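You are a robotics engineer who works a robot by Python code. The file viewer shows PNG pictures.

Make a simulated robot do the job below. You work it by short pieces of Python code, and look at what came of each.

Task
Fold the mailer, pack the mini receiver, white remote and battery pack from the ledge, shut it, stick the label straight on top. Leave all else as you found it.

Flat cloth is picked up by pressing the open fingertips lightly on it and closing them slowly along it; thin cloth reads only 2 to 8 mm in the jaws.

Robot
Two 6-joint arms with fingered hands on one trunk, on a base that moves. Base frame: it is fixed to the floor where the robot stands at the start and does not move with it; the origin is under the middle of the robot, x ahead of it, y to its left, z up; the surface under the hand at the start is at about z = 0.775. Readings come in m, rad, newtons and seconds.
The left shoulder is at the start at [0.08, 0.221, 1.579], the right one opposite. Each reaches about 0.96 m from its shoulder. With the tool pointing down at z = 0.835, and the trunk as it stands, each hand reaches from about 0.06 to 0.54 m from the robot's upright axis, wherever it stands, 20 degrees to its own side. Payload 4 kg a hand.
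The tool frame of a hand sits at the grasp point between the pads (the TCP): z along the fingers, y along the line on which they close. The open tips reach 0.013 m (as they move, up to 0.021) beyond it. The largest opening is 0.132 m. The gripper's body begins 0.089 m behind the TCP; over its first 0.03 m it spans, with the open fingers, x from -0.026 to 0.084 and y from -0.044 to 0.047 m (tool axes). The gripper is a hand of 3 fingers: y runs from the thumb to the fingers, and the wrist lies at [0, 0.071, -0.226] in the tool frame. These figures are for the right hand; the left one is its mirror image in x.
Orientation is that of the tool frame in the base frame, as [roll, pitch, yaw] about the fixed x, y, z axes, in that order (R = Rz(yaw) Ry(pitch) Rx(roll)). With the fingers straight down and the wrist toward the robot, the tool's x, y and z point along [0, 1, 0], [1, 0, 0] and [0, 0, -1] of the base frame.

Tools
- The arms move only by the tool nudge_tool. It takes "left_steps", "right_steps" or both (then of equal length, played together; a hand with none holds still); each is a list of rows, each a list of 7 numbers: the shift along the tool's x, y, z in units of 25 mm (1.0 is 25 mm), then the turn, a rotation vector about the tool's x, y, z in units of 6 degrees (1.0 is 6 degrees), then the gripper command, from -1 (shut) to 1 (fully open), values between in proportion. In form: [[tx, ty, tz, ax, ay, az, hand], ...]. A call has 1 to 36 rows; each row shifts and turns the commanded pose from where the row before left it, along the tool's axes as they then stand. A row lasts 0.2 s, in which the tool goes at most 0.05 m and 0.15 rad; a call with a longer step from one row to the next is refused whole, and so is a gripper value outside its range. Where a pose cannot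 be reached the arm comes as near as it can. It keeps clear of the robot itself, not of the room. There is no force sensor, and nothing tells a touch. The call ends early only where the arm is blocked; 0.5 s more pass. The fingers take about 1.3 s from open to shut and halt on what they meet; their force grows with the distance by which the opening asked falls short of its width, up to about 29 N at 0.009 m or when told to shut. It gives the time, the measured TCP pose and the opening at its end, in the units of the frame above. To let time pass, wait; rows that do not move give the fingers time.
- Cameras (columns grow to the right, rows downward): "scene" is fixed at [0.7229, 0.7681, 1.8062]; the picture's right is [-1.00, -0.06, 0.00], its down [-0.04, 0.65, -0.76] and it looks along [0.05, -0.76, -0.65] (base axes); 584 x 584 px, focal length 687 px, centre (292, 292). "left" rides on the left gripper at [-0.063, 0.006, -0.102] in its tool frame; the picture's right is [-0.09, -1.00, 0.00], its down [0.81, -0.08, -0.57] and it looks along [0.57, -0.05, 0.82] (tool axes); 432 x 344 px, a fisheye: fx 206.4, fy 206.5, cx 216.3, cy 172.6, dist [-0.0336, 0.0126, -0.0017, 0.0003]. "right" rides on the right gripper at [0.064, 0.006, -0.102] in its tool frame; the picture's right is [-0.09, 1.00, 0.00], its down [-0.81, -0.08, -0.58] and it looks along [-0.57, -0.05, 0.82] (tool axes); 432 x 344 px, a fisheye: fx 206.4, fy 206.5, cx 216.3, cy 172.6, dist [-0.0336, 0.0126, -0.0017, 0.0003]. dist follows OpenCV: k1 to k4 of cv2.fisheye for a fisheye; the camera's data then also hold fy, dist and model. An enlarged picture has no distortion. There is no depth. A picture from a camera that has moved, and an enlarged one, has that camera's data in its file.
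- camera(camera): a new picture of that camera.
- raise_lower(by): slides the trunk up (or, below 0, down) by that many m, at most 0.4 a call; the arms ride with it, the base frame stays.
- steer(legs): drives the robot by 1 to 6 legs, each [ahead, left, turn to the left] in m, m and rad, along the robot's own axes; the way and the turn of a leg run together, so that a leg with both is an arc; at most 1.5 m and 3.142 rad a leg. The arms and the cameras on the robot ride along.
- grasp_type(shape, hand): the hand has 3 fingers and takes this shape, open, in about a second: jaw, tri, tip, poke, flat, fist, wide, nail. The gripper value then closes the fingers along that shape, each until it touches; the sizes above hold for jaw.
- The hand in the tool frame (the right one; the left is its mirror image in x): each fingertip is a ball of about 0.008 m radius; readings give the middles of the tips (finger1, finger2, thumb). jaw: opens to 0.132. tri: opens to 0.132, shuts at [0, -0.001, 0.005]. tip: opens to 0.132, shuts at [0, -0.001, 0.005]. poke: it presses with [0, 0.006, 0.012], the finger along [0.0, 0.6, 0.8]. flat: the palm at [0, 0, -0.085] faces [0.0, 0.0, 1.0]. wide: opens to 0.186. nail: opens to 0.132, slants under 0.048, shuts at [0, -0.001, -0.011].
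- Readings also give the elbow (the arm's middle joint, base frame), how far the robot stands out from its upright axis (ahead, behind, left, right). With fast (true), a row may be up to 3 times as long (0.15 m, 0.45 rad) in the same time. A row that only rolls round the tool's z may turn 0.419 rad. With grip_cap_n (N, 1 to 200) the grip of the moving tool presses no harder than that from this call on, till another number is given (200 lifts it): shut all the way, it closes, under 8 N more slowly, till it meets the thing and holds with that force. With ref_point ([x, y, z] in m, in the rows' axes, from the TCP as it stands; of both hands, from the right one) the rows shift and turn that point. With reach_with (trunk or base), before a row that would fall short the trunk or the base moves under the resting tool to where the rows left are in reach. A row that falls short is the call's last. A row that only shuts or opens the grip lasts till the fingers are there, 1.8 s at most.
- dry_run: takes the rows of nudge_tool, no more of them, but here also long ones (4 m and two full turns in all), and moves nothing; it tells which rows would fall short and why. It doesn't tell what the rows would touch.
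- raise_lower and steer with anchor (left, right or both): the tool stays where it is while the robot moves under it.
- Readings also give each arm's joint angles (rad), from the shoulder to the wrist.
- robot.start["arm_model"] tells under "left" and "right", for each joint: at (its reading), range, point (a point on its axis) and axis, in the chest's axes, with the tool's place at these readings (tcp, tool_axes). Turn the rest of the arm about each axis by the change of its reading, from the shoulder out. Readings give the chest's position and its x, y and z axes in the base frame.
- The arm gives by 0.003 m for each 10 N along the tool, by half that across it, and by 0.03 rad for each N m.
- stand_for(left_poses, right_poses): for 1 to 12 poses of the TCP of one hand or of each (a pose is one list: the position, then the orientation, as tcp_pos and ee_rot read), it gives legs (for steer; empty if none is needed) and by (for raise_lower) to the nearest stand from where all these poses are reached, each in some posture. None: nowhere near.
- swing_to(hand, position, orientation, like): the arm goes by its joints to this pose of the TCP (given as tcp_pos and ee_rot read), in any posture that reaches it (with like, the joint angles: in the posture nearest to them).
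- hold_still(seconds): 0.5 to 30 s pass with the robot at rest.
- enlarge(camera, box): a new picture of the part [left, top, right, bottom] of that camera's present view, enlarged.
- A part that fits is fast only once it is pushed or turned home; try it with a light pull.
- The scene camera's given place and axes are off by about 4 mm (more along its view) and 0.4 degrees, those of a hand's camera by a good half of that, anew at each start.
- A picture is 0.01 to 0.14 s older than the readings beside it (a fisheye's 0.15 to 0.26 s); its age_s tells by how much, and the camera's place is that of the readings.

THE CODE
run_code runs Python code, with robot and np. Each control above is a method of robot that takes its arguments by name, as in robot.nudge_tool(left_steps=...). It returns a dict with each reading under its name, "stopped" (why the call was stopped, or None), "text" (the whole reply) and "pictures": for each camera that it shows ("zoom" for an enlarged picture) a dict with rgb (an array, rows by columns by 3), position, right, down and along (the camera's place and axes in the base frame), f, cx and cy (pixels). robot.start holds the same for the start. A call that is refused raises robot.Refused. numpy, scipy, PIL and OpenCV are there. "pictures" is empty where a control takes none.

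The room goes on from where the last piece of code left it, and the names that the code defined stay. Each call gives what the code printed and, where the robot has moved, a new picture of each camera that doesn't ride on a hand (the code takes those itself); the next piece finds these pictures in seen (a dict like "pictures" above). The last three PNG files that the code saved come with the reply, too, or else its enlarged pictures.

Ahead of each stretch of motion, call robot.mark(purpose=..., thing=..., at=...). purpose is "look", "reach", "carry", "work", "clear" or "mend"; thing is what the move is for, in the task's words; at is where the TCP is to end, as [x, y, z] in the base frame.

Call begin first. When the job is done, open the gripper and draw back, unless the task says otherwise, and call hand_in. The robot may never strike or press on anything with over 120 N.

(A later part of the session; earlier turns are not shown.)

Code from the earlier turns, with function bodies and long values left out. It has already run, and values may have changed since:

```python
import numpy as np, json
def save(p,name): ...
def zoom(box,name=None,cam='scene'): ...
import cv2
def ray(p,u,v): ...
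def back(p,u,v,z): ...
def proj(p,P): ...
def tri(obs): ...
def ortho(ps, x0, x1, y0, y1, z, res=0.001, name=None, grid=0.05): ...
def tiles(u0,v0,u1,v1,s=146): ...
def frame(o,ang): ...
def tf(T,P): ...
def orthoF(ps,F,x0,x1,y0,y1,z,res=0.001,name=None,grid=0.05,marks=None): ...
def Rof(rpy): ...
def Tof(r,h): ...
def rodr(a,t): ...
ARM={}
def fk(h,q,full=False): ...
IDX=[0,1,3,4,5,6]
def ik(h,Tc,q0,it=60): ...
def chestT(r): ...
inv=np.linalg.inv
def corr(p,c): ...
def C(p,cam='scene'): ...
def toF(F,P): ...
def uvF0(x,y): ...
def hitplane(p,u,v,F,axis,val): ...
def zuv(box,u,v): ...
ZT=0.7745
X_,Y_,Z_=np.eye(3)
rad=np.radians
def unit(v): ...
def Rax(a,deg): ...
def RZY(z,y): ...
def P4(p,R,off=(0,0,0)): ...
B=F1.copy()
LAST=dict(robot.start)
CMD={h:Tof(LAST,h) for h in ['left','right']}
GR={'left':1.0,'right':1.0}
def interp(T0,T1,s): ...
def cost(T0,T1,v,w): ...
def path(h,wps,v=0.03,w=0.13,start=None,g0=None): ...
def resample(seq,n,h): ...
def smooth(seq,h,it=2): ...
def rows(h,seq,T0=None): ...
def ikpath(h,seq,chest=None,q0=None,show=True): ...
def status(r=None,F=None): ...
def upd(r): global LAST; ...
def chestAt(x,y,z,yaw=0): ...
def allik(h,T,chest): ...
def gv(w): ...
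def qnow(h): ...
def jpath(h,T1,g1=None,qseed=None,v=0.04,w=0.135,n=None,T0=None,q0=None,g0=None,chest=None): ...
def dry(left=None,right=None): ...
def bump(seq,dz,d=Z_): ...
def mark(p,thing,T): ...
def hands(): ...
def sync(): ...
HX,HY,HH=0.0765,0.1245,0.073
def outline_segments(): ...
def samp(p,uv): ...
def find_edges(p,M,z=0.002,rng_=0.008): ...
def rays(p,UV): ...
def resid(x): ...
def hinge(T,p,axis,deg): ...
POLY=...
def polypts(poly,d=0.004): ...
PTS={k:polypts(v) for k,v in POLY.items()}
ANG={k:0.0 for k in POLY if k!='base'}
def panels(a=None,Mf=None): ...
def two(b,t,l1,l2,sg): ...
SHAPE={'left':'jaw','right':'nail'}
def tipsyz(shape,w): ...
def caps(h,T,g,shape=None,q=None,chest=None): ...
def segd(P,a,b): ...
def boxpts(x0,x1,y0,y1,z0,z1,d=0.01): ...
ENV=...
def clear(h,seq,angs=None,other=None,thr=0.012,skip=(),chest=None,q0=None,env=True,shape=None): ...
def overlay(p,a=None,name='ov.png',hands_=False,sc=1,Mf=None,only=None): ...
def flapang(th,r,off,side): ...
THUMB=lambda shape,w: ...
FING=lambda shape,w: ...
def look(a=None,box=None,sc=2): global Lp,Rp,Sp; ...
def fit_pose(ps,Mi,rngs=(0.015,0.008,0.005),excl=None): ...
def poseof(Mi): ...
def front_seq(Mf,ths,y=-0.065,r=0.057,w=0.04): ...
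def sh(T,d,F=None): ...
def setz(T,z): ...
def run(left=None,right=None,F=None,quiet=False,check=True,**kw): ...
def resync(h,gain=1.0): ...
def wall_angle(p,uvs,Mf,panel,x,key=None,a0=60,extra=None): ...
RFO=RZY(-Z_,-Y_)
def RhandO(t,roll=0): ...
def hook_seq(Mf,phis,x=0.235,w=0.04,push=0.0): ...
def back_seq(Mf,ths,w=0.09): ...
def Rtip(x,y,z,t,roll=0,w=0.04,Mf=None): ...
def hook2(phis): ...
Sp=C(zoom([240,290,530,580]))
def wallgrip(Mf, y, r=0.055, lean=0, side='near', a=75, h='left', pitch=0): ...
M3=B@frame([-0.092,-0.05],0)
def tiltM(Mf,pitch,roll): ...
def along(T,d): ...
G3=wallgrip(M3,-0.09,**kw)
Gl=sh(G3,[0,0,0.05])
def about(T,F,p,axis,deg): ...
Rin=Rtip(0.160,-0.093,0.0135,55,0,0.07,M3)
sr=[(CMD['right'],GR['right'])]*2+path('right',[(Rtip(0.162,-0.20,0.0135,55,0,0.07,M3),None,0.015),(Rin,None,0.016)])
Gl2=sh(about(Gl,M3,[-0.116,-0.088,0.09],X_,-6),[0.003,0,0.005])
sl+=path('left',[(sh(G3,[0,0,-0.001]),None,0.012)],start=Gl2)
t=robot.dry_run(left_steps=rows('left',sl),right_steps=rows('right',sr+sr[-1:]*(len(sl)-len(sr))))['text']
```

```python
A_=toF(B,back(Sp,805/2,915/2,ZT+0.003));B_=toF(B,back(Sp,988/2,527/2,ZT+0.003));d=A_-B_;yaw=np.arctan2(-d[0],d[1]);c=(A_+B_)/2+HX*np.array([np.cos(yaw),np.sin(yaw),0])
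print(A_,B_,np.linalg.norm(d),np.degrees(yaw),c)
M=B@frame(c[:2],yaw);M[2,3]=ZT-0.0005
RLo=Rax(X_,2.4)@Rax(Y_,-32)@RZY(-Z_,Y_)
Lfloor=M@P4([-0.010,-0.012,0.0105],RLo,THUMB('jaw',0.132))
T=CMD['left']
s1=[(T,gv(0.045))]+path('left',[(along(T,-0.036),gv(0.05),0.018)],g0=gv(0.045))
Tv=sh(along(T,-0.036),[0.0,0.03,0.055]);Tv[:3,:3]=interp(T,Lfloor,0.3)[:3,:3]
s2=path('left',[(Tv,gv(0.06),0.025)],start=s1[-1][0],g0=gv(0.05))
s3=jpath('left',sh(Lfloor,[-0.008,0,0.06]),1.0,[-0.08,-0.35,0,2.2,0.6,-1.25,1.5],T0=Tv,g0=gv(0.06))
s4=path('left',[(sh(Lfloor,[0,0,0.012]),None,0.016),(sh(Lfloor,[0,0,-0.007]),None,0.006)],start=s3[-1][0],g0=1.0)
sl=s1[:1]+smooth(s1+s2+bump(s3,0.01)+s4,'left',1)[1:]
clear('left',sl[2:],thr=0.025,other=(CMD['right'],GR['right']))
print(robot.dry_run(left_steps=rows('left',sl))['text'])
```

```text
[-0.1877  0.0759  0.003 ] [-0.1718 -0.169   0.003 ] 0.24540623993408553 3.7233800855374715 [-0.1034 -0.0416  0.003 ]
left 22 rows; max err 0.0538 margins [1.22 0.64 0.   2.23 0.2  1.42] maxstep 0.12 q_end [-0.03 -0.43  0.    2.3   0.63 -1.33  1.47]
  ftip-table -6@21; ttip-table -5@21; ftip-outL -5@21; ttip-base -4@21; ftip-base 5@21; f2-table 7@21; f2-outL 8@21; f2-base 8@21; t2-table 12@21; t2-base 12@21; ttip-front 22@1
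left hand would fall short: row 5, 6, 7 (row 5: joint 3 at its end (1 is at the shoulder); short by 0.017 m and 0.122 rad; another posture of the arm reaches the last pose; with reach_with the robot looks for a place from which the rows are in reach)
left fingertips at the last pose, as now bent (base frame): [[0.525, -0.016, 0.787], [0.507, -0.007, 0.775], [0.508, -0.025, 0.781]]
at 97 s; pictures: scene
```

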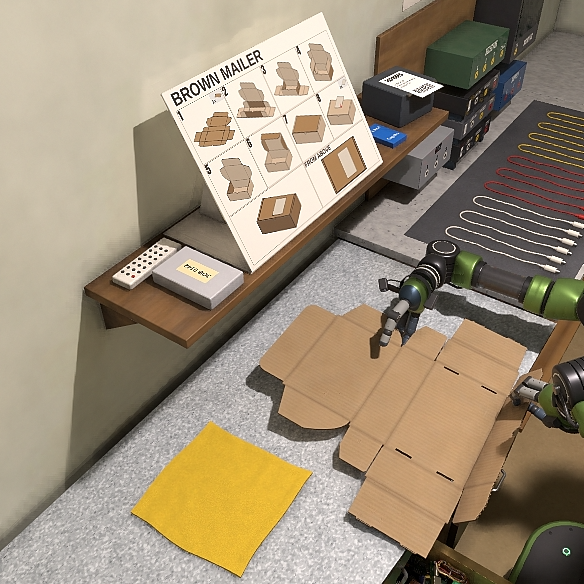

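```python
from scipy.spatial import cKDTree
from scipy.interpolate import CubicSpline
import time
_sph={}
def spheres(h,g,shape=None):
    key=(h,round(g,2),shape or SHAPE[h])
    if key not in _sph:
        Cc=[];Rr=[]
        for n,a,b,r in caps(h,np.eye(4),key[1],key[2]):
            k=max(2,int(np.linalg.norm(b-a)/(0.9*r))+2)
            for t in np.linspace(0,1,k): Cc.append(a+(b-a)*t);Rr.append(r+(0.003 if n in('ftip','ttip') else 0))
        _sph[key]=(np.array(Cc),np.array(Rr))
    return _sph[key]
def armspheres(h,q,chest):
    _,pts,_=fk(h,q,True);pts=tf(chest,pts);t=np.linspace(0,1,5)[:,None]
    return np.r_[pts[5]+(pts[4]-pts[5])*t,pts[4]+(pts[3]-pts[4])*t[1:]],np.r_[[0.055]*5,[0.066]*4]
EXTRA={}
def plan(h,T1,g1=None,seed=None,T0=None,g0=None,q0=None,angs=None,margin=0.014,nvia=2,v=0.035,w=0.135,iters=700,other=None,gprof=(0,1),skip=(),held=None,chest=None,ends=0.25):
    chest=chestT(LAST) if chest is None else chest
    T0=CMD[h] if T0 is None else T0;g0=GR[h] if g0 is None else g0;g1=g0 if g1 is None else g1
    qa,e0=ik(h,inv(chest)@T0,LAST[h+'_joint angles'] if q0 is None else q0,200);qb,e=ik(h,inv(chest)@T1,qa if seed is None else seed,200)
    assert e<2e-3,('no ik',e,qb)
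    D0=inv(chest@fk(h,qa))@T0
    PT=panels(angs);pts=[tf(PT[k],PTS[k]) for k in PT if k not in skip]+list(ENV.values())+list(EXTRA.values())
    tree=cKDTree(np.concatenate(pts))
    oh='left' if h=='right' else 'right';o=other or (CMD[oh],GR[oh]);Co,Ro=spheres(oh,o[1]);Co=tf(o[0],Co)
    qo=ik(oh,inv(chest)@o[0],o[2] if len(o)>2 else LAST[oh+'_joint angles'],100)[0];a_,b_=armspheres(oh,qo,chest);Co=np.r_[Co,a_];Ro=np.r_[Ro,b_]
    N=28;ss=np.linspace(0,1,N);kn=np.linspace(0,1,nvia+2);rng=ARM[h]['rng'];Bi=inv(B)
    gs=np.interp(ss,gprof,[g0,g1]);sg=1 if h=='left' else -1
    def qs_(x,s):
        V=np.zeros((nvia+2,7));V[1:-1,IDX]=x.reshape(nvia,6);return qa+(qb-qa)*s[:,None]+CubicSpline(kn,V,bc_type='natural')(s)
    def dist(q,g):
        T,p_,_=fk(h,q,True);T=chest@T;Cc,Rr=spheres(h,g)
        if held is not None: Cc=np.r_[Cc,held[0]];Rr=np.r_[Rr,held[1]]
        pw=tf(chest,p_);t=np.linspace(0,1,4)[:,None]
        W=np.r_[tf(T,Cc),pw[5]+(pw[4]-pw[5])*t,pw[3:4]];Rr=np.r_[Rr,[0.055]*4,0.066]
        d=tree.query(W,distance_upper_bound=0.11)[0]-Rr;Wb=tf(Bi,W)
        d=np.minimum(d,np.where(Wb[:,0]>-0.183-Rr,Wb[:,2]+0.003-Rr,1))
        d2=(np.linalg.norm(W[:,None]-Co[None],axis=2)-Rr[:,None]-Ro[None]).min()-0.012
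        el=p_[3];body=0.0 if el[0]>0.06 else max(0,0.19-sg*el[1])
        return T,min(d.min(),d2,0.1),body
    dA,dB=dist(qa,g0)[1],dist(qb,g1)[1]
    need=np.minimum(margin,np.minimum(dA-0.001+(margin-dA)*ss/ends if dA<margin else margin,dB-0.001+(margin-dB)*(1-ss)/ends if dB<margin else margin))*np.ones(N)
    mA=np.minimum(np.minimum(qa-rng[:,0],rng[:,1]-qa),np.minimum(qb-rng[:,0],rng[:,1]-qb)).clip(0,0.06)
    def f(x,show=False):
        Q=qs_(x,ss);out=[dist(q,g) for q,g in zip(Q,gs)];d=np.array([o_[1] for o_ in out]);P=np.array([o_[0][:3,3] for o_ in out])
        lim=np.maximum(0,mA-np.minimum(Q-rng[:,0],rng[:,1]-Q))[:,IDX].sum()
        L=np.linalg.norm(np.diff(P,axis=0),axis=1);viol=np.maximum(0,need-d)
        if show: print('plan',h,'len %.3f'%L.sum(),'viol %.4f'%viol.max(),'lim %.3f'%lim,'mind',(d[1:-1]*1000).round().astype(int).tolist())
        return N*(L**2).sum()/max(L.sum(),0.05)+0.06*np.linalg.norm(np.diff(Q,axis=0),axis=1).sum()+25*viol.sum()+3*lim+5*sum(o_[2] for o_ in out)
    rs=np.random.RandomState(0);x=np.zeros(nvia*6);fx=f(x);sig=0.08;t0=time.time()
    qm=(qa+qb)/2;Tm,pm,am=fk(h,qm,True);J=np.array([np.r_[np.cross(am[i],Tm[:3,3]-pm[i]),0.25*am[i]] for i in IDX]).T;Ji=J.T@inv(J@J.T+2e-3*np.eye(6))
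    for it in range(iters):
        dx=(rs.randn(nvia,6)@Ji.T*0.3 if it%2 else rs.randn(nvia,6))*sig*rs.choice([0.3,1,2.5])
        if it%3==0: dx[:]=dx[0]
        y=x+dx.ravel();fy=f(y)
        if fy<fx: x,fx=y,fy;sig=min(sig*1.3,0.2)
        else: sig=max(sig*0.97,0.012)
        if time.time()-t0>40:break
    f(x,True)
    s2=np.linspace(0,1,201);Q=qs_(x,s2);Ts=[chest@fk(h,q)@interp(D0,np.eye(4),s) for q,s in zip(Q,s2)]
    c=np.r_[0,np.cumsum([cost(Ts[i],Ts[i+1],v,w) for i in range(200)])];n=max(1,int(np.ceil(c[-1])));out=[]
    for i in range(1,n+1):
        s=np.interp(c[-1]*i/n,c,s2);out.append((chest@fk(h,qs_(x,np.array([s]))[0])@interp(D0,np.eye(4),s),float(np.interp(s,gprof,[g0,g1]))))
    out[-1]=(T1,g1);return out
def ok(left=None,right=None):
    a={};n=max(len(s) for s in (left,right) if s);st_=int(np.ceil(n/36))
    for h,s in (('left',left),('right',right)):
        if s:
            s=list(s)+[s[-1]]*(n-len(s));s=s[::-1][::st_][::-1];a[h+'_steps']=rows(h,s)
    t=robot.dry_run(**a)['text'];print([l for l in t.split('\n') if 'fingertips' not in l]);return t.startswith('every')
t0=time.time()
s1=[(T,gv(0.045))]
s3=plan('left',sh(Lfloor,[0,0,0.028]),1.0,[-0.08,-0.35,0,2.2,0.6,-1.25,1.5],g0=gv(0.045),gprof=(0.5,1),v=0.022,margin=0.016)
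s4=path('left',[(sh(Lfloor,[0,0,-0.007]),None,0.007)],start=s3[-1][0],g0=1.0)
sl=s1+s3+s4;print(time.time()-t0,len(sl));print(toF(M,np.array([tf(t[0],THUMB('jaw',(t[1]+1)*0.066)) for t in sl])))
ok(sl)
```

```text
plan left len 0.297 viol 0.0001 lim 0.000 mind [18, 16, 16, 18, 18, 18, 20, 23, 28, 33, 38, 43, 48, 51, 53, 53, 52, 49, 46, 43, 36, 28, 23, 20, 20, 22]
40.43128728866577 24
[[-0.1319 -0.0902  0.0162]
 [-0.1422 -0.1029  0.0214]
 [-0.1497 -0.1133  0.0307]
 [-0.1538 -0.1208  0.0427]
 [-0.1543 -0.1248  0.0561]
 [-0.1513 -0.1254  0.0695]
 [-0.1455 -0.123   0.0819]
 [-0.1378 -0.1179  0.0928]
 [-0.1291 -0.1103  0.1019]
 [-0.1197 -0.1     0.1094]
 [-0.1115 -0.0877  0.1142]
 [-0.1057 -0.0751  0.1145]
 [-0.0992 -0.0632  0.108 ]
 [-0.0908 -0.054   0.0964]
 [-0.0799 -0.0463  0.0823]
 [-0.0663 -0.0387  0.0673]
 [-0.05   -0.0305  0.0538]
 [-0.0311 -0.0215  0.0436]
 [-0.01   -0.012   0.0385]
 [-0.01   -0.012   0.0315]
 [-0.01   -0.012   0.0245]
 [-0.01   -0.012   0.0175]
 [-0.01   -0.012   0.0105]
 [-0.01   -0.012   0.0035]]
['every row is in reach']
at 97 s; pictures: scene
```

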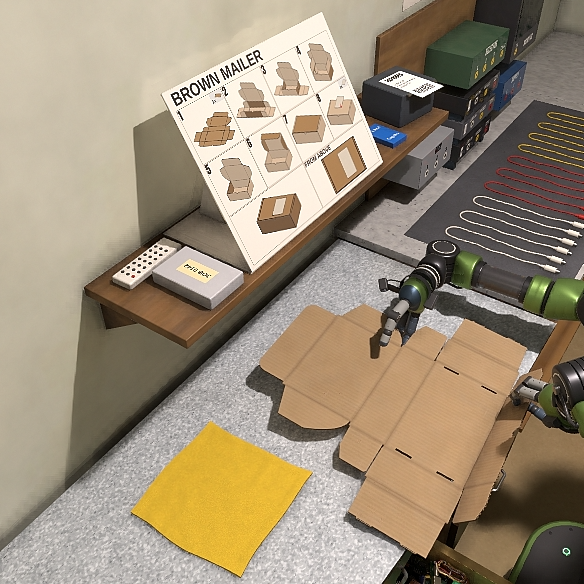

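```python
mark('reach','mailer',Lfloor)
run(s1+s3,None,F=M,check=False,grip_cap_n=200)
look(box=[270,280,550,560])
```

```text
left tcp [-0.0112  0.0628  0.0444] meas-cmd(mm) [ 1.1 -0.5 -0.9] ang 0.06 w 0.1319 tips [[0.0008, 0.1366, 0.0497], [-0.0186, 0.1373, 0.0357], [-0.0089, -0.0125, 0.0379]]
right tcp [ 0.1651 -0.087   0.0484] meas-cmd(mm) [-1.  -0.6  0.6] ang 0.27 w 0.0701 tips [[0.1764, -0.1095, 0.0107], [0.1518, -0.1085, 0.0112], [0.1673, -0.0591, 0.0829]]
stopped None clock 102.5
chest tilt [-0.0019  0.    ]
at 103 s; pictures: scene, s.png, l.png, r.png
```

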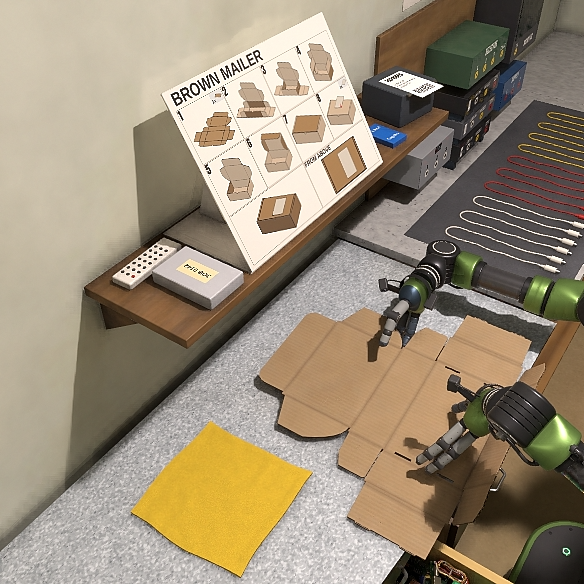

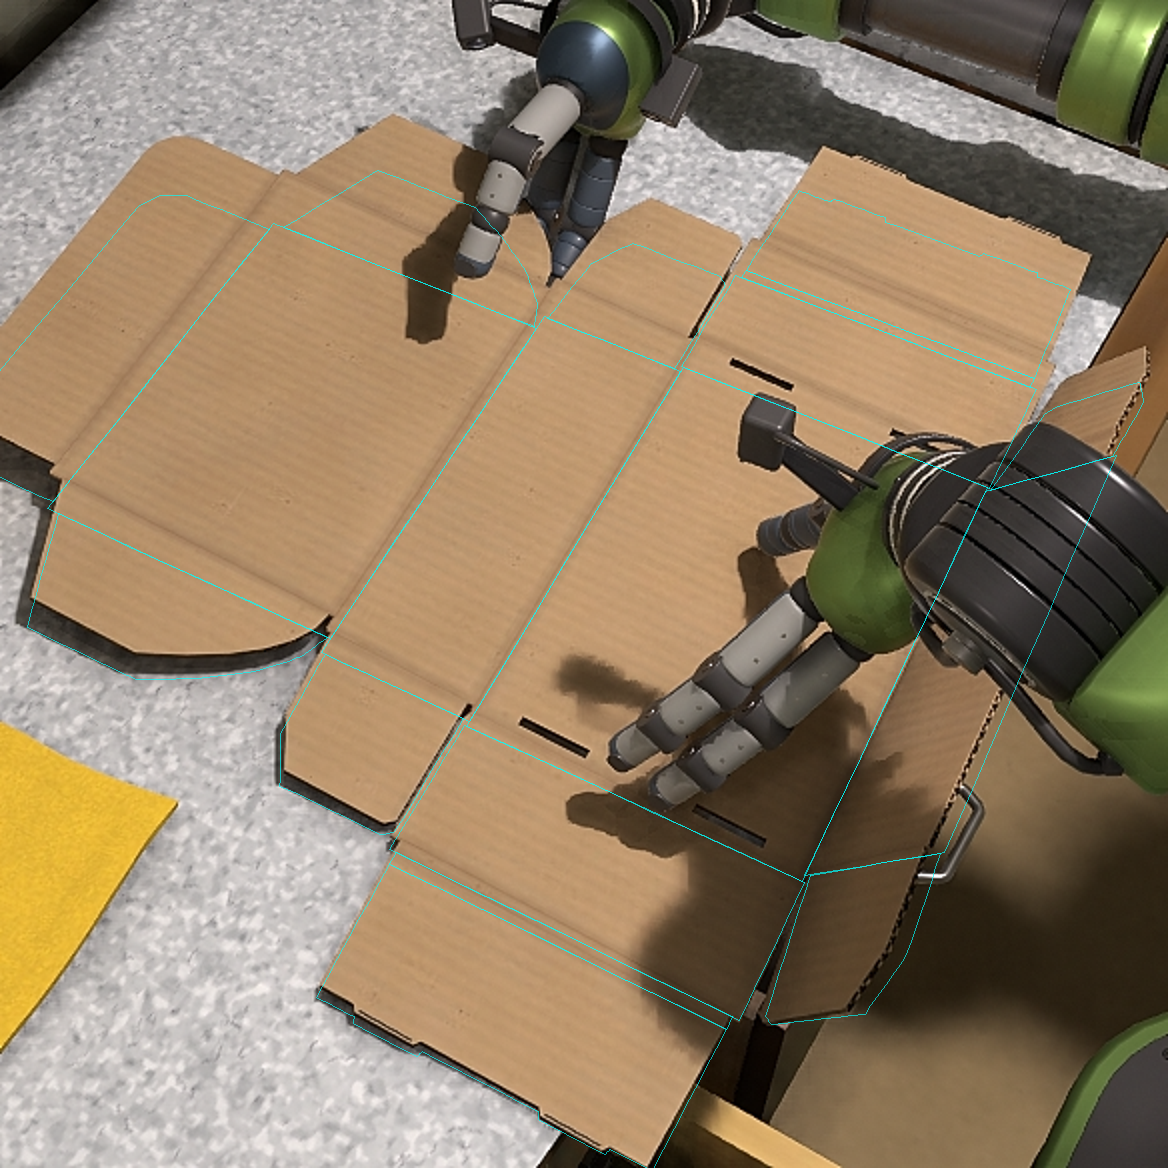

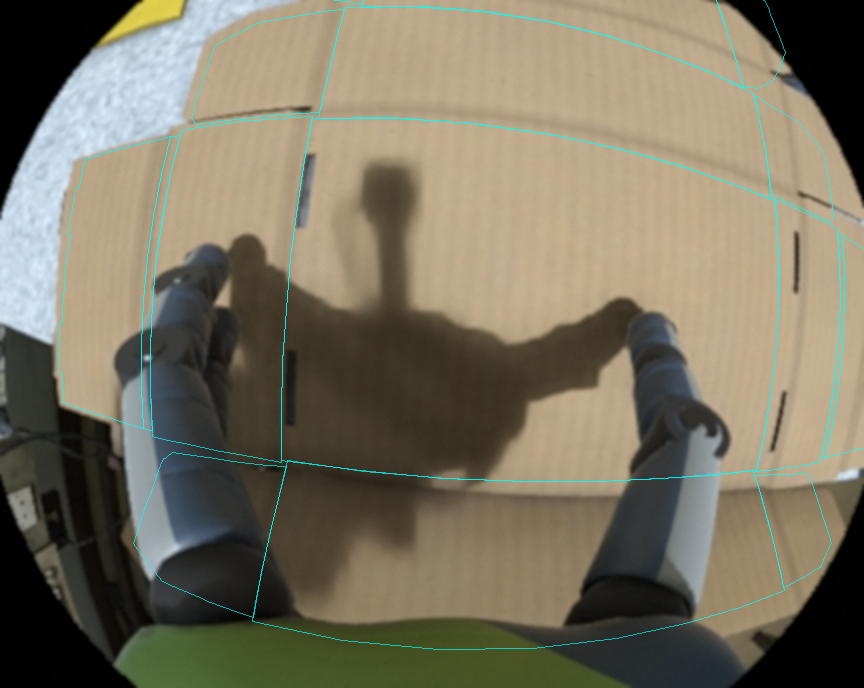

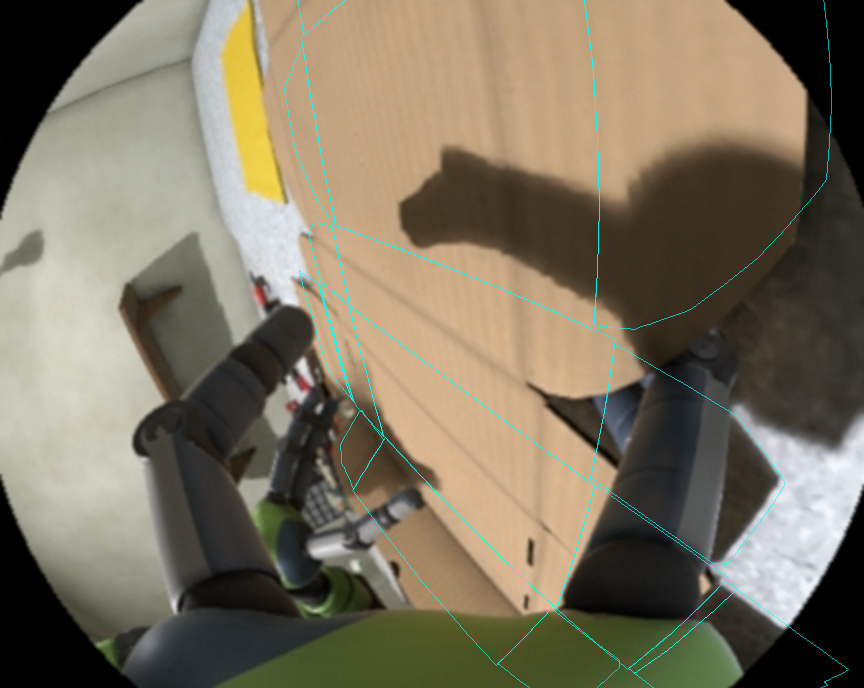

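```python
def back1(Mf,ths):
    out=[]
    for th in ths:
        mm=np.interp(th,[0,20,60,112],[0,18,16,22]);t=np.interp(th,[20,60,112],[55,62,74]);w=np.interp(th,[20,60],[0.07,0.05])
        rho=np.interp(th,[20,50],[0.078,0.074])
        PT=panels({'back':th},Mf)['back']
        out.append((PT@P4([HX+rho,-0.097,-0.0105],Rax(Y_,mm)@Rax(X_,t)@RFO,FING('nail',w)+[-0.012,0,0]),gv(w)))
    return out
ths=list(range(20,113,6))+[112]
bs=back1(M,ths)
print(toF(M,tf(bs[0][0],FING('nail',0.07))))
clear('right',bs,[{'back':t} for t in ths],other=(Lfloor,1.0),thr=0.015)
clear('left',[(Lfloor,1.0)],{'back':112},thr=0.02)
sl=s4
sr=[(CMD['right'],GR['right'])]*4+path('right',[(bs[0][0],None,0.006)])+bs[1:8]
if ok(sl,sr):
    mark('work','mailer back wall',sr[-1][0])
    run(sl,sr,F=M,check=False)
    look({'back':ths[7]},box=[250,250,560,560])
```

```text
[ 0.1654 -0.097   0.0172]
right 17 rows; max err 0.0109 margins [1.8  1.24 0.85 1.13 0.   1.51] maxstep 0.11 q_end [-0.02  0.09  0.    1.47  1.57 -2.01 -0.01]
  f1-dustR -10@6; f2-dustR -7@0; cam-dustR -6@16; f1-beR -3@6; f2-lid -3@0; ftip-dustR -2@0; ftip-lid -1@0; f2-back -1@1; f2-beR -0@4; ftip-back 1@0; ftip-beR 3@2; brk-dustR 6@16; ftip-table 8@0; palm-dustR 10@16; f2-table 12@0; f1-back 12@4
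left 1 rows; max err 0.0000 margins [1.83 0.72 0.24 2.24 0.67 1.51] maxstep 0.00 q_end [-0.03 -0.43  0.    2.32  0.63 -1.34  1.49]
  ftip-table 1@0; ttip-table 2@0; ftip-outL 2@0; ttip-base 3@0; cam-lid 7@0; ftip-base 8@0; f2-table 14@0; f2-outL 15@0; f2-base 15@0; brk-lid 17@0; t2-table 19@0; t2-base 19@0
['every row is in reach']
left tcp [-0.0124  0.0625  0.0181] meas-cmd(mm) [-0.1 -0.8  7.8] ang 0.46 w 0.1318 tips [[0.0002, 0.1362, 0.0236], [-0.0203, 0.1396, 0.0116], [-0.0116, -0.0169, 0.0129]]
right tcp [ 0.1109 -0.07    0.0882] meas-cmd(mm) [-0.5  2.3  2.2] ang 0.40 w 0.0492 tips [[0.1382, -0.099, 0.0785], [0.1215, -0.0987, 0.0614], [0.0862, -0.0629, 0.1123]]
stopped None clock 105.9
chest tilt [-0.0002 -0.0002]
at 106 s; pictures: scene, s.png, l.png, r.png
```

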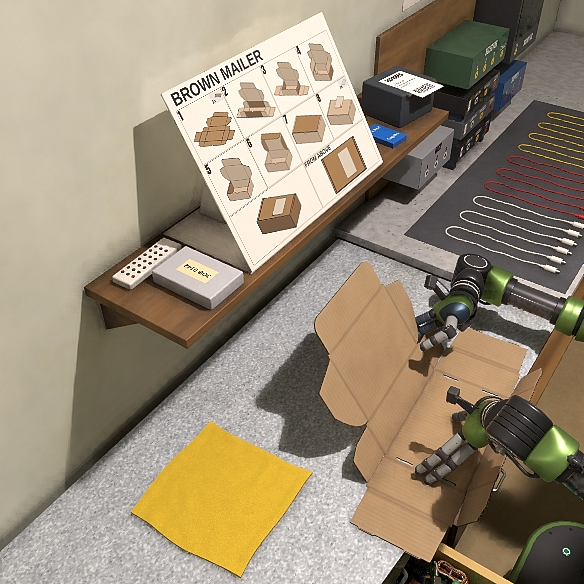

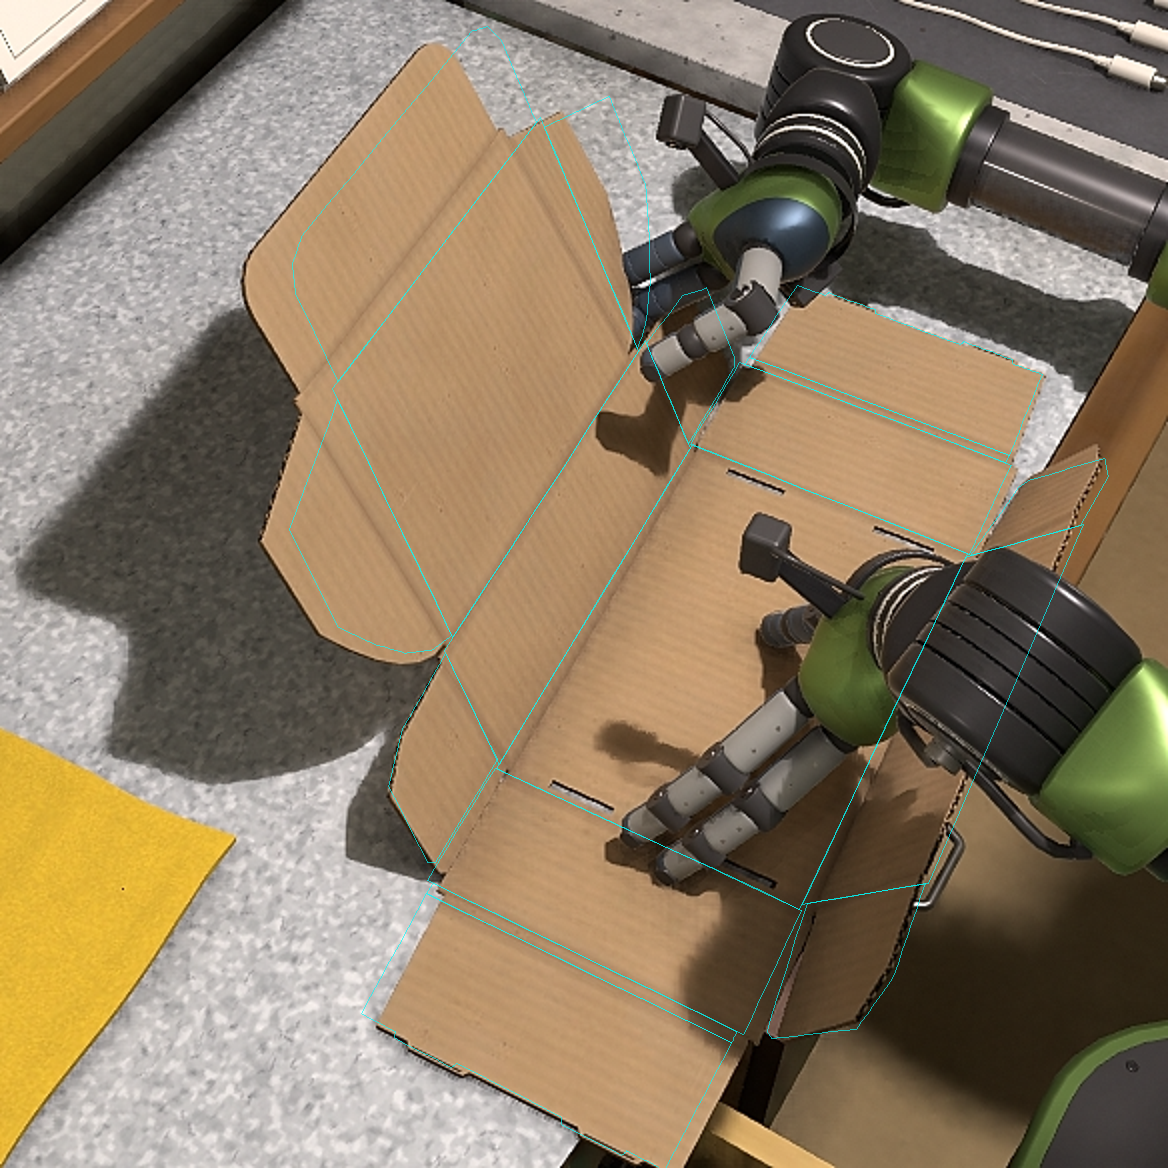

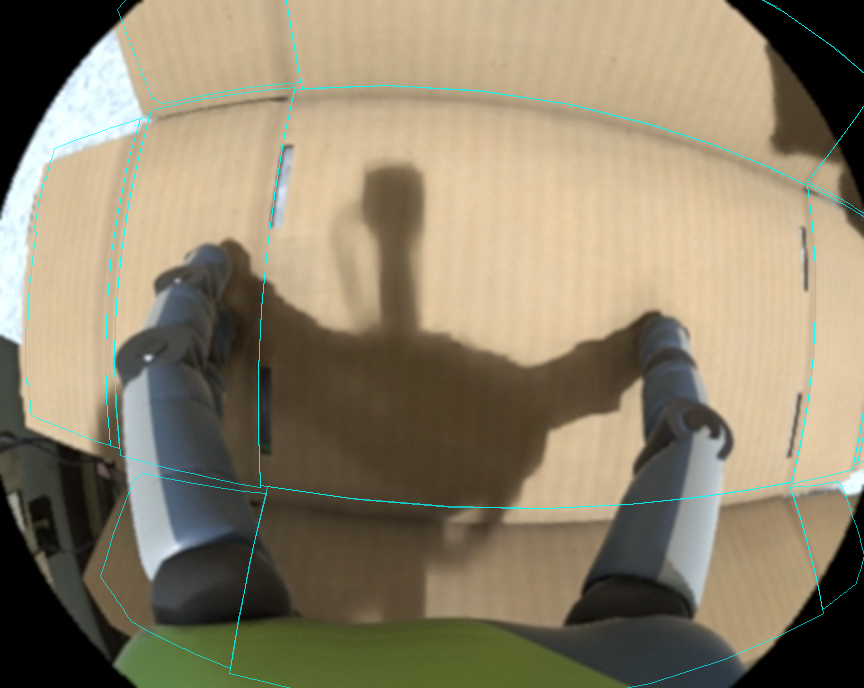

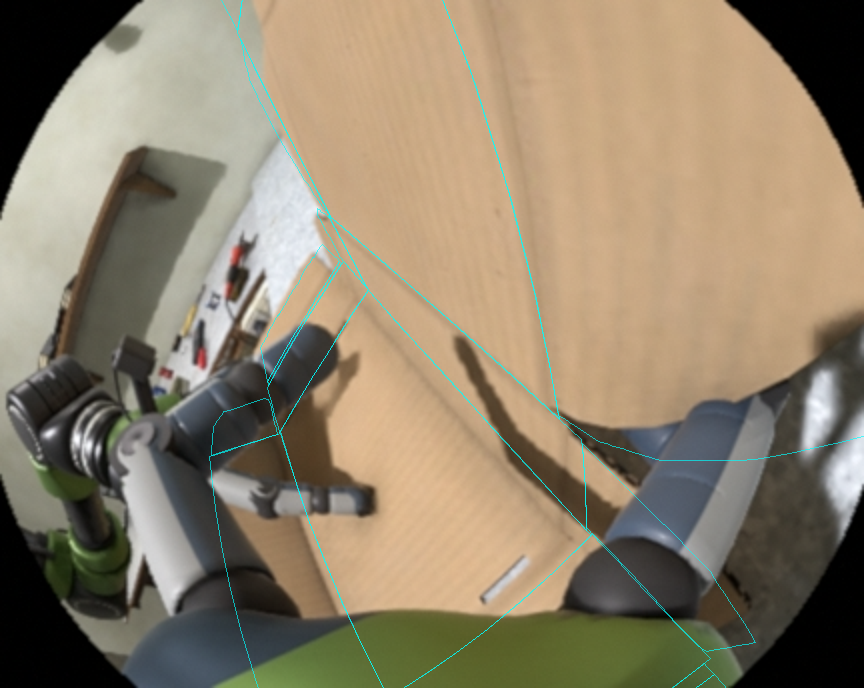

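```python
def refit(excl=lambda q:abs(q[0])>0.078,views=None,rngs=(0.01,0.005)):
    global M
    M=fit_pose(views or [Sp,Lp],M,rngs=rngs,excl=excl);M[2,3]=ZT-0.0005
refit()
def back1(Mf,ths):
    out=[]
    for th in ths:
        mm=np.interp(th,[0,20,60,112],[0,18,16,24]);t=np.interp(th,[20,60,112],[55,62,67]);w=np.interp(th,[20,60],[0.07,0.05])
        PT=panels({'back':th},Mf)['back']
        out.append((PT@P4([HX+0.072,-0.097,-0.0105],Rax(Y_,mm)@Rax(X_,t)@RFO,FING('nail',w)+[-0.012,0,0]),gv(w)))
    return out
ths=list(range(67,113,7))+[112,112,112]+[105,98,91,84,77,70,63,56,49,42]
sr=back1(M,ths)
clear('right',sr,[{'back':t} for t in ths],other=(CMD['left'],1.0),thr=0.015)
if ok(None,sr):
    mark('work','mailer back wall',sr[8][0])
    run(None,sr,F=M,check=False)
    look({'back':52},box=[250,250,560,560])
```

```text
fit n 34 rms 0.53 (array([-0.1093, -0.0394,  0.001 ]), np.float64(4.48))
right 20 rows; max err 0.0000 margins [1.81 1.18 1.02 1.13 0.09 1.83] maxstep 0.13 q_end [-0.06  0.3   0.    1.3   1.71 -1.65  1.18]
  f1-dustR -10@18; f1-beR -5@19; cam-dustR -3@7; f2-beR -2@19; ftip-back 3@1; ftip-lid 3@16; f2-dustR 4@19; f2-back 5@19; brk-dustR 7@7; f2-lid 9@19; ftip-dustR 10@19; f1-back 11@19; palm-dustR 12@7; ftip-beR 14@19
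['every row is in reach']
left tcp [-0.005   0.059   0.0181] meas-cmd(mm) [ 0.7 -1.8  7.8] ang 0.37 w 0.1312 tips [[0.0082, 0.1327, 0.0234], [-0.0117, 0.1337, 0.0105], [-0.0045, -0.0156, 0.012]]
right tcp [ 0.1339 -0.073   0.0731] meas-cmd(mm) [-1.8 -1.   1.7] ang 0.46 w 0.0611 tips [[0.16, -0.0938, 0.0489], [0.1376, -0.094, 0.0375], [0.1186, -0.0572, 0.1041]]
stopped None clock 110.6
chest tilt [0.0001 0.0009]
at 111 s; pictures: scene, s.png, l.png, r.png
```

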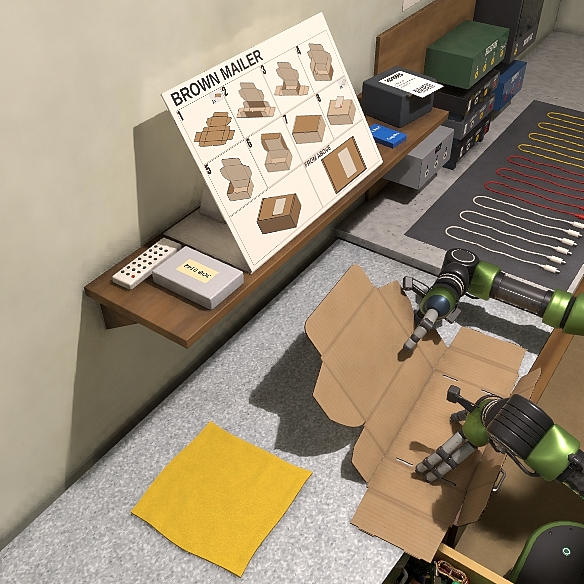

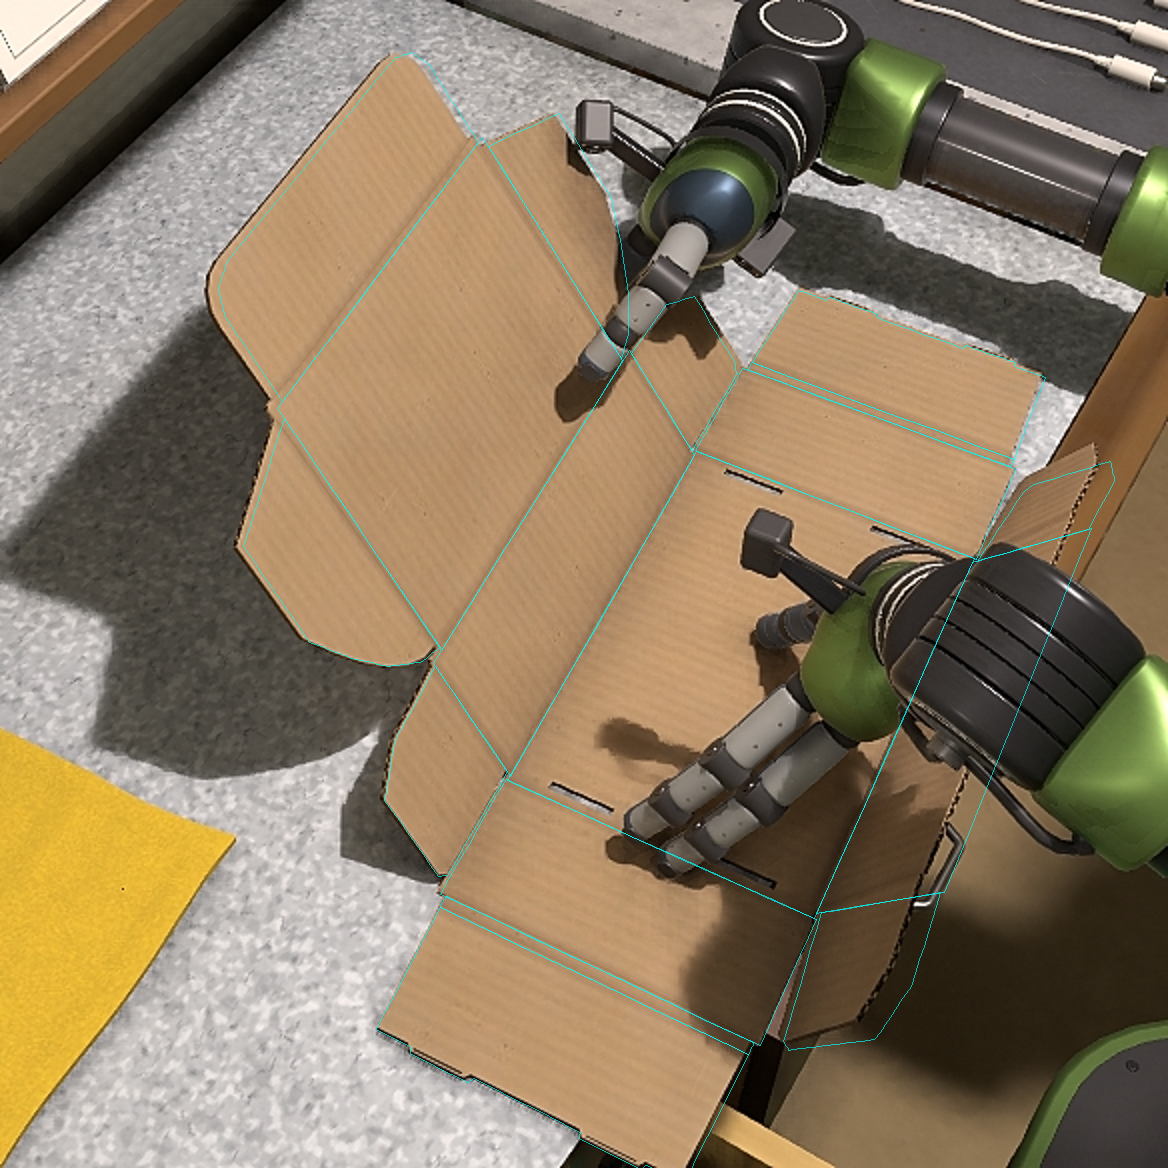

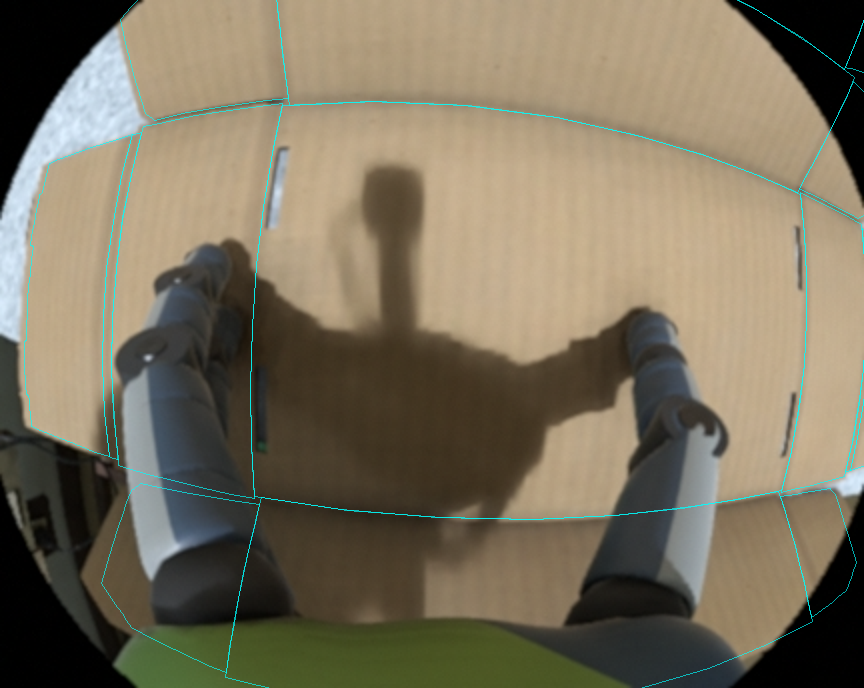

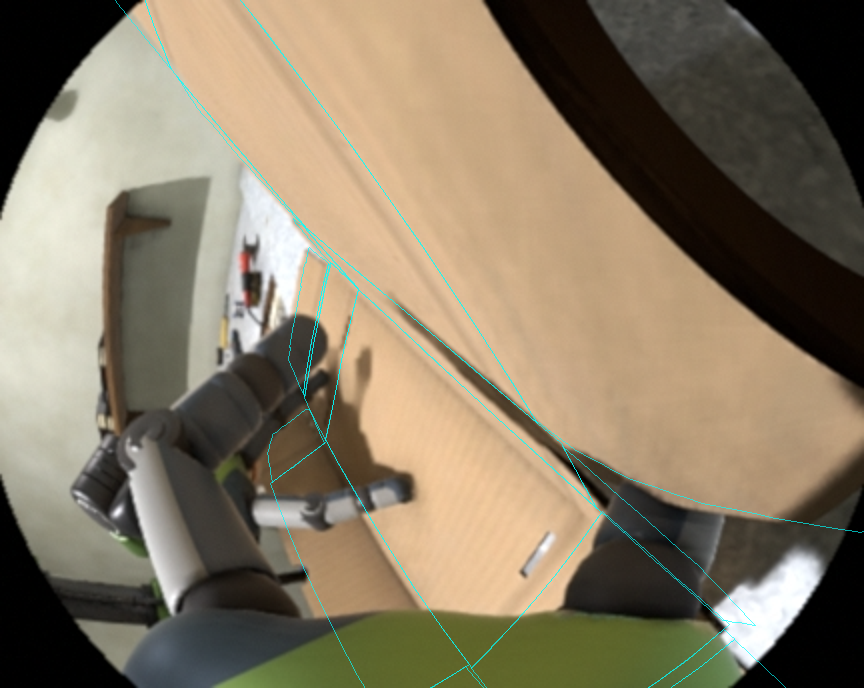

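```python
import inspect
_caps0=caps
def caps(h,T,g,shape=None,q=None,chest=None):
    shape=shape or SHAPE[h];w=(g+1)/2*0.132;m=1 if h=='right' else -1;ft,tt=tipsyz(shape,w);cs=[]
    def nail(x,tip,j2,sg):
        d=unit(np.array(tip)-j2);o=sg*np.array([d[1],-d[0]]);p=np.array(tip)+0.007*d+0.0085*o
        return ('nail',np.r_[x-0.005,p],np.r_[x+0.005,p],0.001)
    for x in (0.012,-0.012):
        b=(0.025,-0.090)
        if w<0.06:
            a=rad(48 if shape=='nail' else np.interp(w,[0,0.06],[50,38]))
            j2=np.array(ft)+0.019*np.array([np.sin(a),-np.cos(a)]);k=two(b,j2,0.053,0.034,1)
        else:
            k=two(b,ft,0.053,0.054,1);j2=k+(np.array(ft)-k)*0.64
        P=[np.r_[x,p_] for p_ in (b,k,j2,ft)]
        cs+=[('f1',P[0],P[1],0.0105),('f2',P[1],P[2],0.0095),('ftip',P[2],P[3],0.008),nail(x,ft,j2,1)]
    b=(-0.030,-0.090);k=two(b,tt,0.053,0.055,-1);j2=k+(np.array(tt)-k)*0.6;P=[np.r_[0,p_] for p_ in (b,k,j2,tt)]
    cs+=[('t1',P[0],P[1],0.011),('t2',P[1],P[2],0.0095),('ttip',P[2],P[3],0.008),nail(0,tt,j2,-1)]
    cs+=[('palm',[0,-0.018,-0.112],[0,0.018,-0.112],0.029),('palm2',[0,-0.005,-0.135],[0,0.01,-0.135],0.034),('cam',[0.069*m,0.006,-0.109],[0.072*m,0.006,-0.113],0.017),('brk',[0.03*m,0.006,-0.135],[0.07*m,0.006,-0.113],0.009),
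         ('strap',[-0.04*m,0.0,-0.135],[-0.04*m,0.0,-0.136],0.014),('neck',[0,0.02,-0.165],[0,0.071,-0.226],0.04),('wrist',[0,0.071,-0.226],[0,0.071,-0.2261],0.062)]
    cs=[(n,tf(T,a),tf(T,b),r) for n,a,b,r in cs]
    if q is not None:
        chest=chestT(LAST) if chest is None else chest;_,pts,_=fk(h,q,True);pts=tf(chest,pts)
        cs+=[('fore',pts[5],pts[4],0.05),('elbow',pts[4],pts[3],0.065)]
    return cs
def spheres(h,g,shape=None):
    key=(h,round(g,2),shape or SHAPE[h])
    if key not in _sph:
        Cc=[];Rr=[]
        for n,a,b,r in caps(h,np.eye(4),key[1],key[2]):
            k=2 if n=='nail' else max(2,int(np.linalg.norm(b-a)/(0.9*r))+2)
            if np.linalg.norm(b-a)<0.002: k=1
            for t in np.linspace(0,1,k): Cc.append(a+(b-a)*t);Rr.append(r)
        _sph[key]=(np.array(Cc),np.array(Rr))
    return _sph[key]
_sph.clear()
def touch(h,PT,panel,xy,Rw,g,ref,side=-1,reach=0.045):
    """hand pose with world rotation Rw, tool point ref over panel point xy, touching the panel's outer (side=-1) face"""
    T=P4(tf(PT,[xy[0],xy[1],0]),Rw,ref);Cc,Rr=spheres(h,g);m=np.linalg.norm(Cc-np.asarray(ref),axis=1)<reach
    Q=toF(PT,tf(T,Cc[m]));poly=np.array(POLY[panel],np.float32)*1000
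    ins=np.array([cv2.pointPolygonTest(poly,(float(q[0]*1000),float(q[1]*1000)),True)/1000 for q in Q]);r=Rr[m]
    k=ins>-r;re=np.sqrt(r[k]**2-np.minimum(ins[k],0)**2)
    d=(-side*Q[k,2]+re).max()+0.0015
    T[:3,3]+=PT[:3,2]*side*d;return T
WS=0.004;GS=gv(WS);TIP=np.array([0,0,-0.0115])
def over_seq(panel,ths,y=-0.07,rho=0.055):
    out=[];sg=1 if panel=='back' else -1
    for th in ths:
        roll=-sg*np.interp(th,[45,90,155],[55,25,8]);t=np.interp(th,[45,100,155],[55,45,30])
        PT=panels({panel:th})[panel]
        out.append((touch('right',PT,panel,(sg*(HX+rho),y),M[:3,:3]@RhandO(t,roll),GS,TIP),GS))
    return out
ANG.update(back=51,front=55,feL=-5,feR=-5)
Lflap=M@P4([0.015,0.228,0.0135],Rax(X_,-28)@Rax(Y_,-22)@RZY(-Z_,Y_),[0,0.003,0.005])
ths=[44]+list(range(53,156,8))+[155]
os_=over_seq('back',ths)
print(toF(M,np.array([tf(t[0],TIP) for t in os_[::3]])))
clear('right',os_,[{'back':max(t,51)} for t in ths],other=(Lflap,gv(0.01)),thr=0.015)
for th in (51,100,130,155): clear('left',[(Lflap,gv(0.01))],{'back':th,'front':55},thr=0.025)
clear('left',[(Lflap,gv(0.01))],{'back':75,'front':155},thr=0.025)
fs=over_seq('front',ths)
clear('right',fs,[{'back':75,'front':max(t,55)} for t in ths],other=(Lflap,gv(0.01)),thr=0.015);
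```

```text
[[ 0.1336 -0.07    0.0201]
 [ 0.1208 -0.07    0.0419]
 [ 0.0999 -0.07    0.0563]
 [ 0.074  -0.07    0.0605]
 [ 0.0486 -0.07    0.053 ]]
right 15 rows; max err 0.0000 margins [1.67 1.31 0.25 1.22 0.4  0.86] maxstep 0.19 q_end [-0.2   0.16  0.    1.69  1.22 -1.61  2.01]
  cam-table -26@0; brk-table -16@0; f1-table -14@0; f2-table -13@0; strap-dustR -11@1; ftip-table -5@0; wrist-table -5@0; nail-table -4@0; f1-beR -2@7; f2-beR -1@7; f2-back -0@4; f1-back 0@1; nail-back 2@14; ftip-back 4@2; nail-lid 6@14; fore-table 7@0; palm2-dustR 7@1; ftip-lid 8@14; palm-dustR 8@1; f2-lid 8@11; f2-dustR 9@11; f1-dustR 11@1; neck-dustR 12@1
left 1 rows; max err 0.0099 margins [1.06 1.1  0.69 1.54 0.   1.66] maxstep 0.00 q_end [ 0.81 -0.05  0.    1.88  1.32 -2.01  1.34]
  nail-table -8@0; ftip-table -4@0; ftip-inL -3@0; f2-table -1@0; f2-inL -1@0; nail-inL 1@0; nail-spL 12@0; ttip-table 14@0; nail-outL 14@0; ttip-inL 14@0; ttip-spL 16@0; f1-table 17@0; f1-inL 18@0; ttip-outL 19@0; ftip-spL 23@0
left 1 rows; max err 0.0099 margins [1.06 1.1  0.69 1.54 0.   1.66] maxstep 0.00 q_end [ 0.81 -0.05  0.    1.88  1.32 -2.01  1.34]
  nail-table -8@0; ftip-table -4@0; ftip-inL -3@0; f2-table -1@0; f2-inL -1@0; nail-inL 1@0; nail-spL 12@0; ttip-table 14@0; nail-outL 14@0; ttip-inL 14@0; ttip-spL 16@0; f1-table 17@0; f1-inL 18@0; ttip-outL 19@0; ftip-spL 23@0
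left 1 rows; max err 0.0099 margins [1.06 1.1  0.69 1.54 0.   1.66] maxstep 0.00 q_end [ 0.81 -0.05  0.    1.88  1.32 -2.01  1.34]
  nail-table -8@0; ftip-table -4@0; ftip-inL -3@0; f2-table -1@0; f2-inL -1@0; nail-inL 1@0; nail-spL 12@0; ttip-table 14@0; nail-outL 14@0; ttip-inL 14@0; ttip-spL 16@0; f1-table 17@0; f1-inL 18@0; ttip-outL 19@0; ftip-spL 23@0
left 1 rows; max err 0.0099 margins [1.06 1.1  0.69 1.54 0.   1.66] maxstep 0.00 q_end [ 0.81 -0.05  0.    1.88  1.32 -2.01  1.34]
  nail-table -8@0; ftip-table -4@0; ftip-inL -3@0; f2-table -1@0; f2-inL -1@0; nail-inL 1@0; nail-spL 12@0; ttip-table 14@0; nail-outL 14@0; nail-beL 14@0; ttip-inL 14@0; ttip-beL 14@0; ttip-spL 16@0; f1-table 17@0; f1-inL 18@0; ttip-outL 19@0; t2-beL 21@0; ftip-spL 23@0
left 1 rows; max err 0.0099 margins [1.06 1.1  0.69 1.54 0.   1.66] maxstep 0.00 q_end [ 0.81 -0.05  0.    1.88  1.32 -2.01  1.34]
  nail-table -8@0; ftip-table -4@0; ftip-inL -3@0; f2-table -1@0; f2-inL -1@0; nail-inL 1@0; nail-spL 12@0; ttip-table 14@0; nail-outL 14@0; ttip-inL 14@0; ttip-spL 16@0; f1-table 17@0; f1-inL 18@0; ttip-outL 19@0; ftip-spL 23@0
right 15 rows; max err 0.0000 margins [1.63 0.66 0.46 1.25 0.38 1.2 ] maxstep 0.15 q_end [-0.24 -0.13  0.    2.02  1.18 -1.49  1.8 ]
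  f1-feR -2@7; f2-feR -1@7; f2-front -0@4; f1-front 0@2; nail-front 2@13; ftip-front 4@8
at 111 s; pictures: none, as the robot has not moved
```

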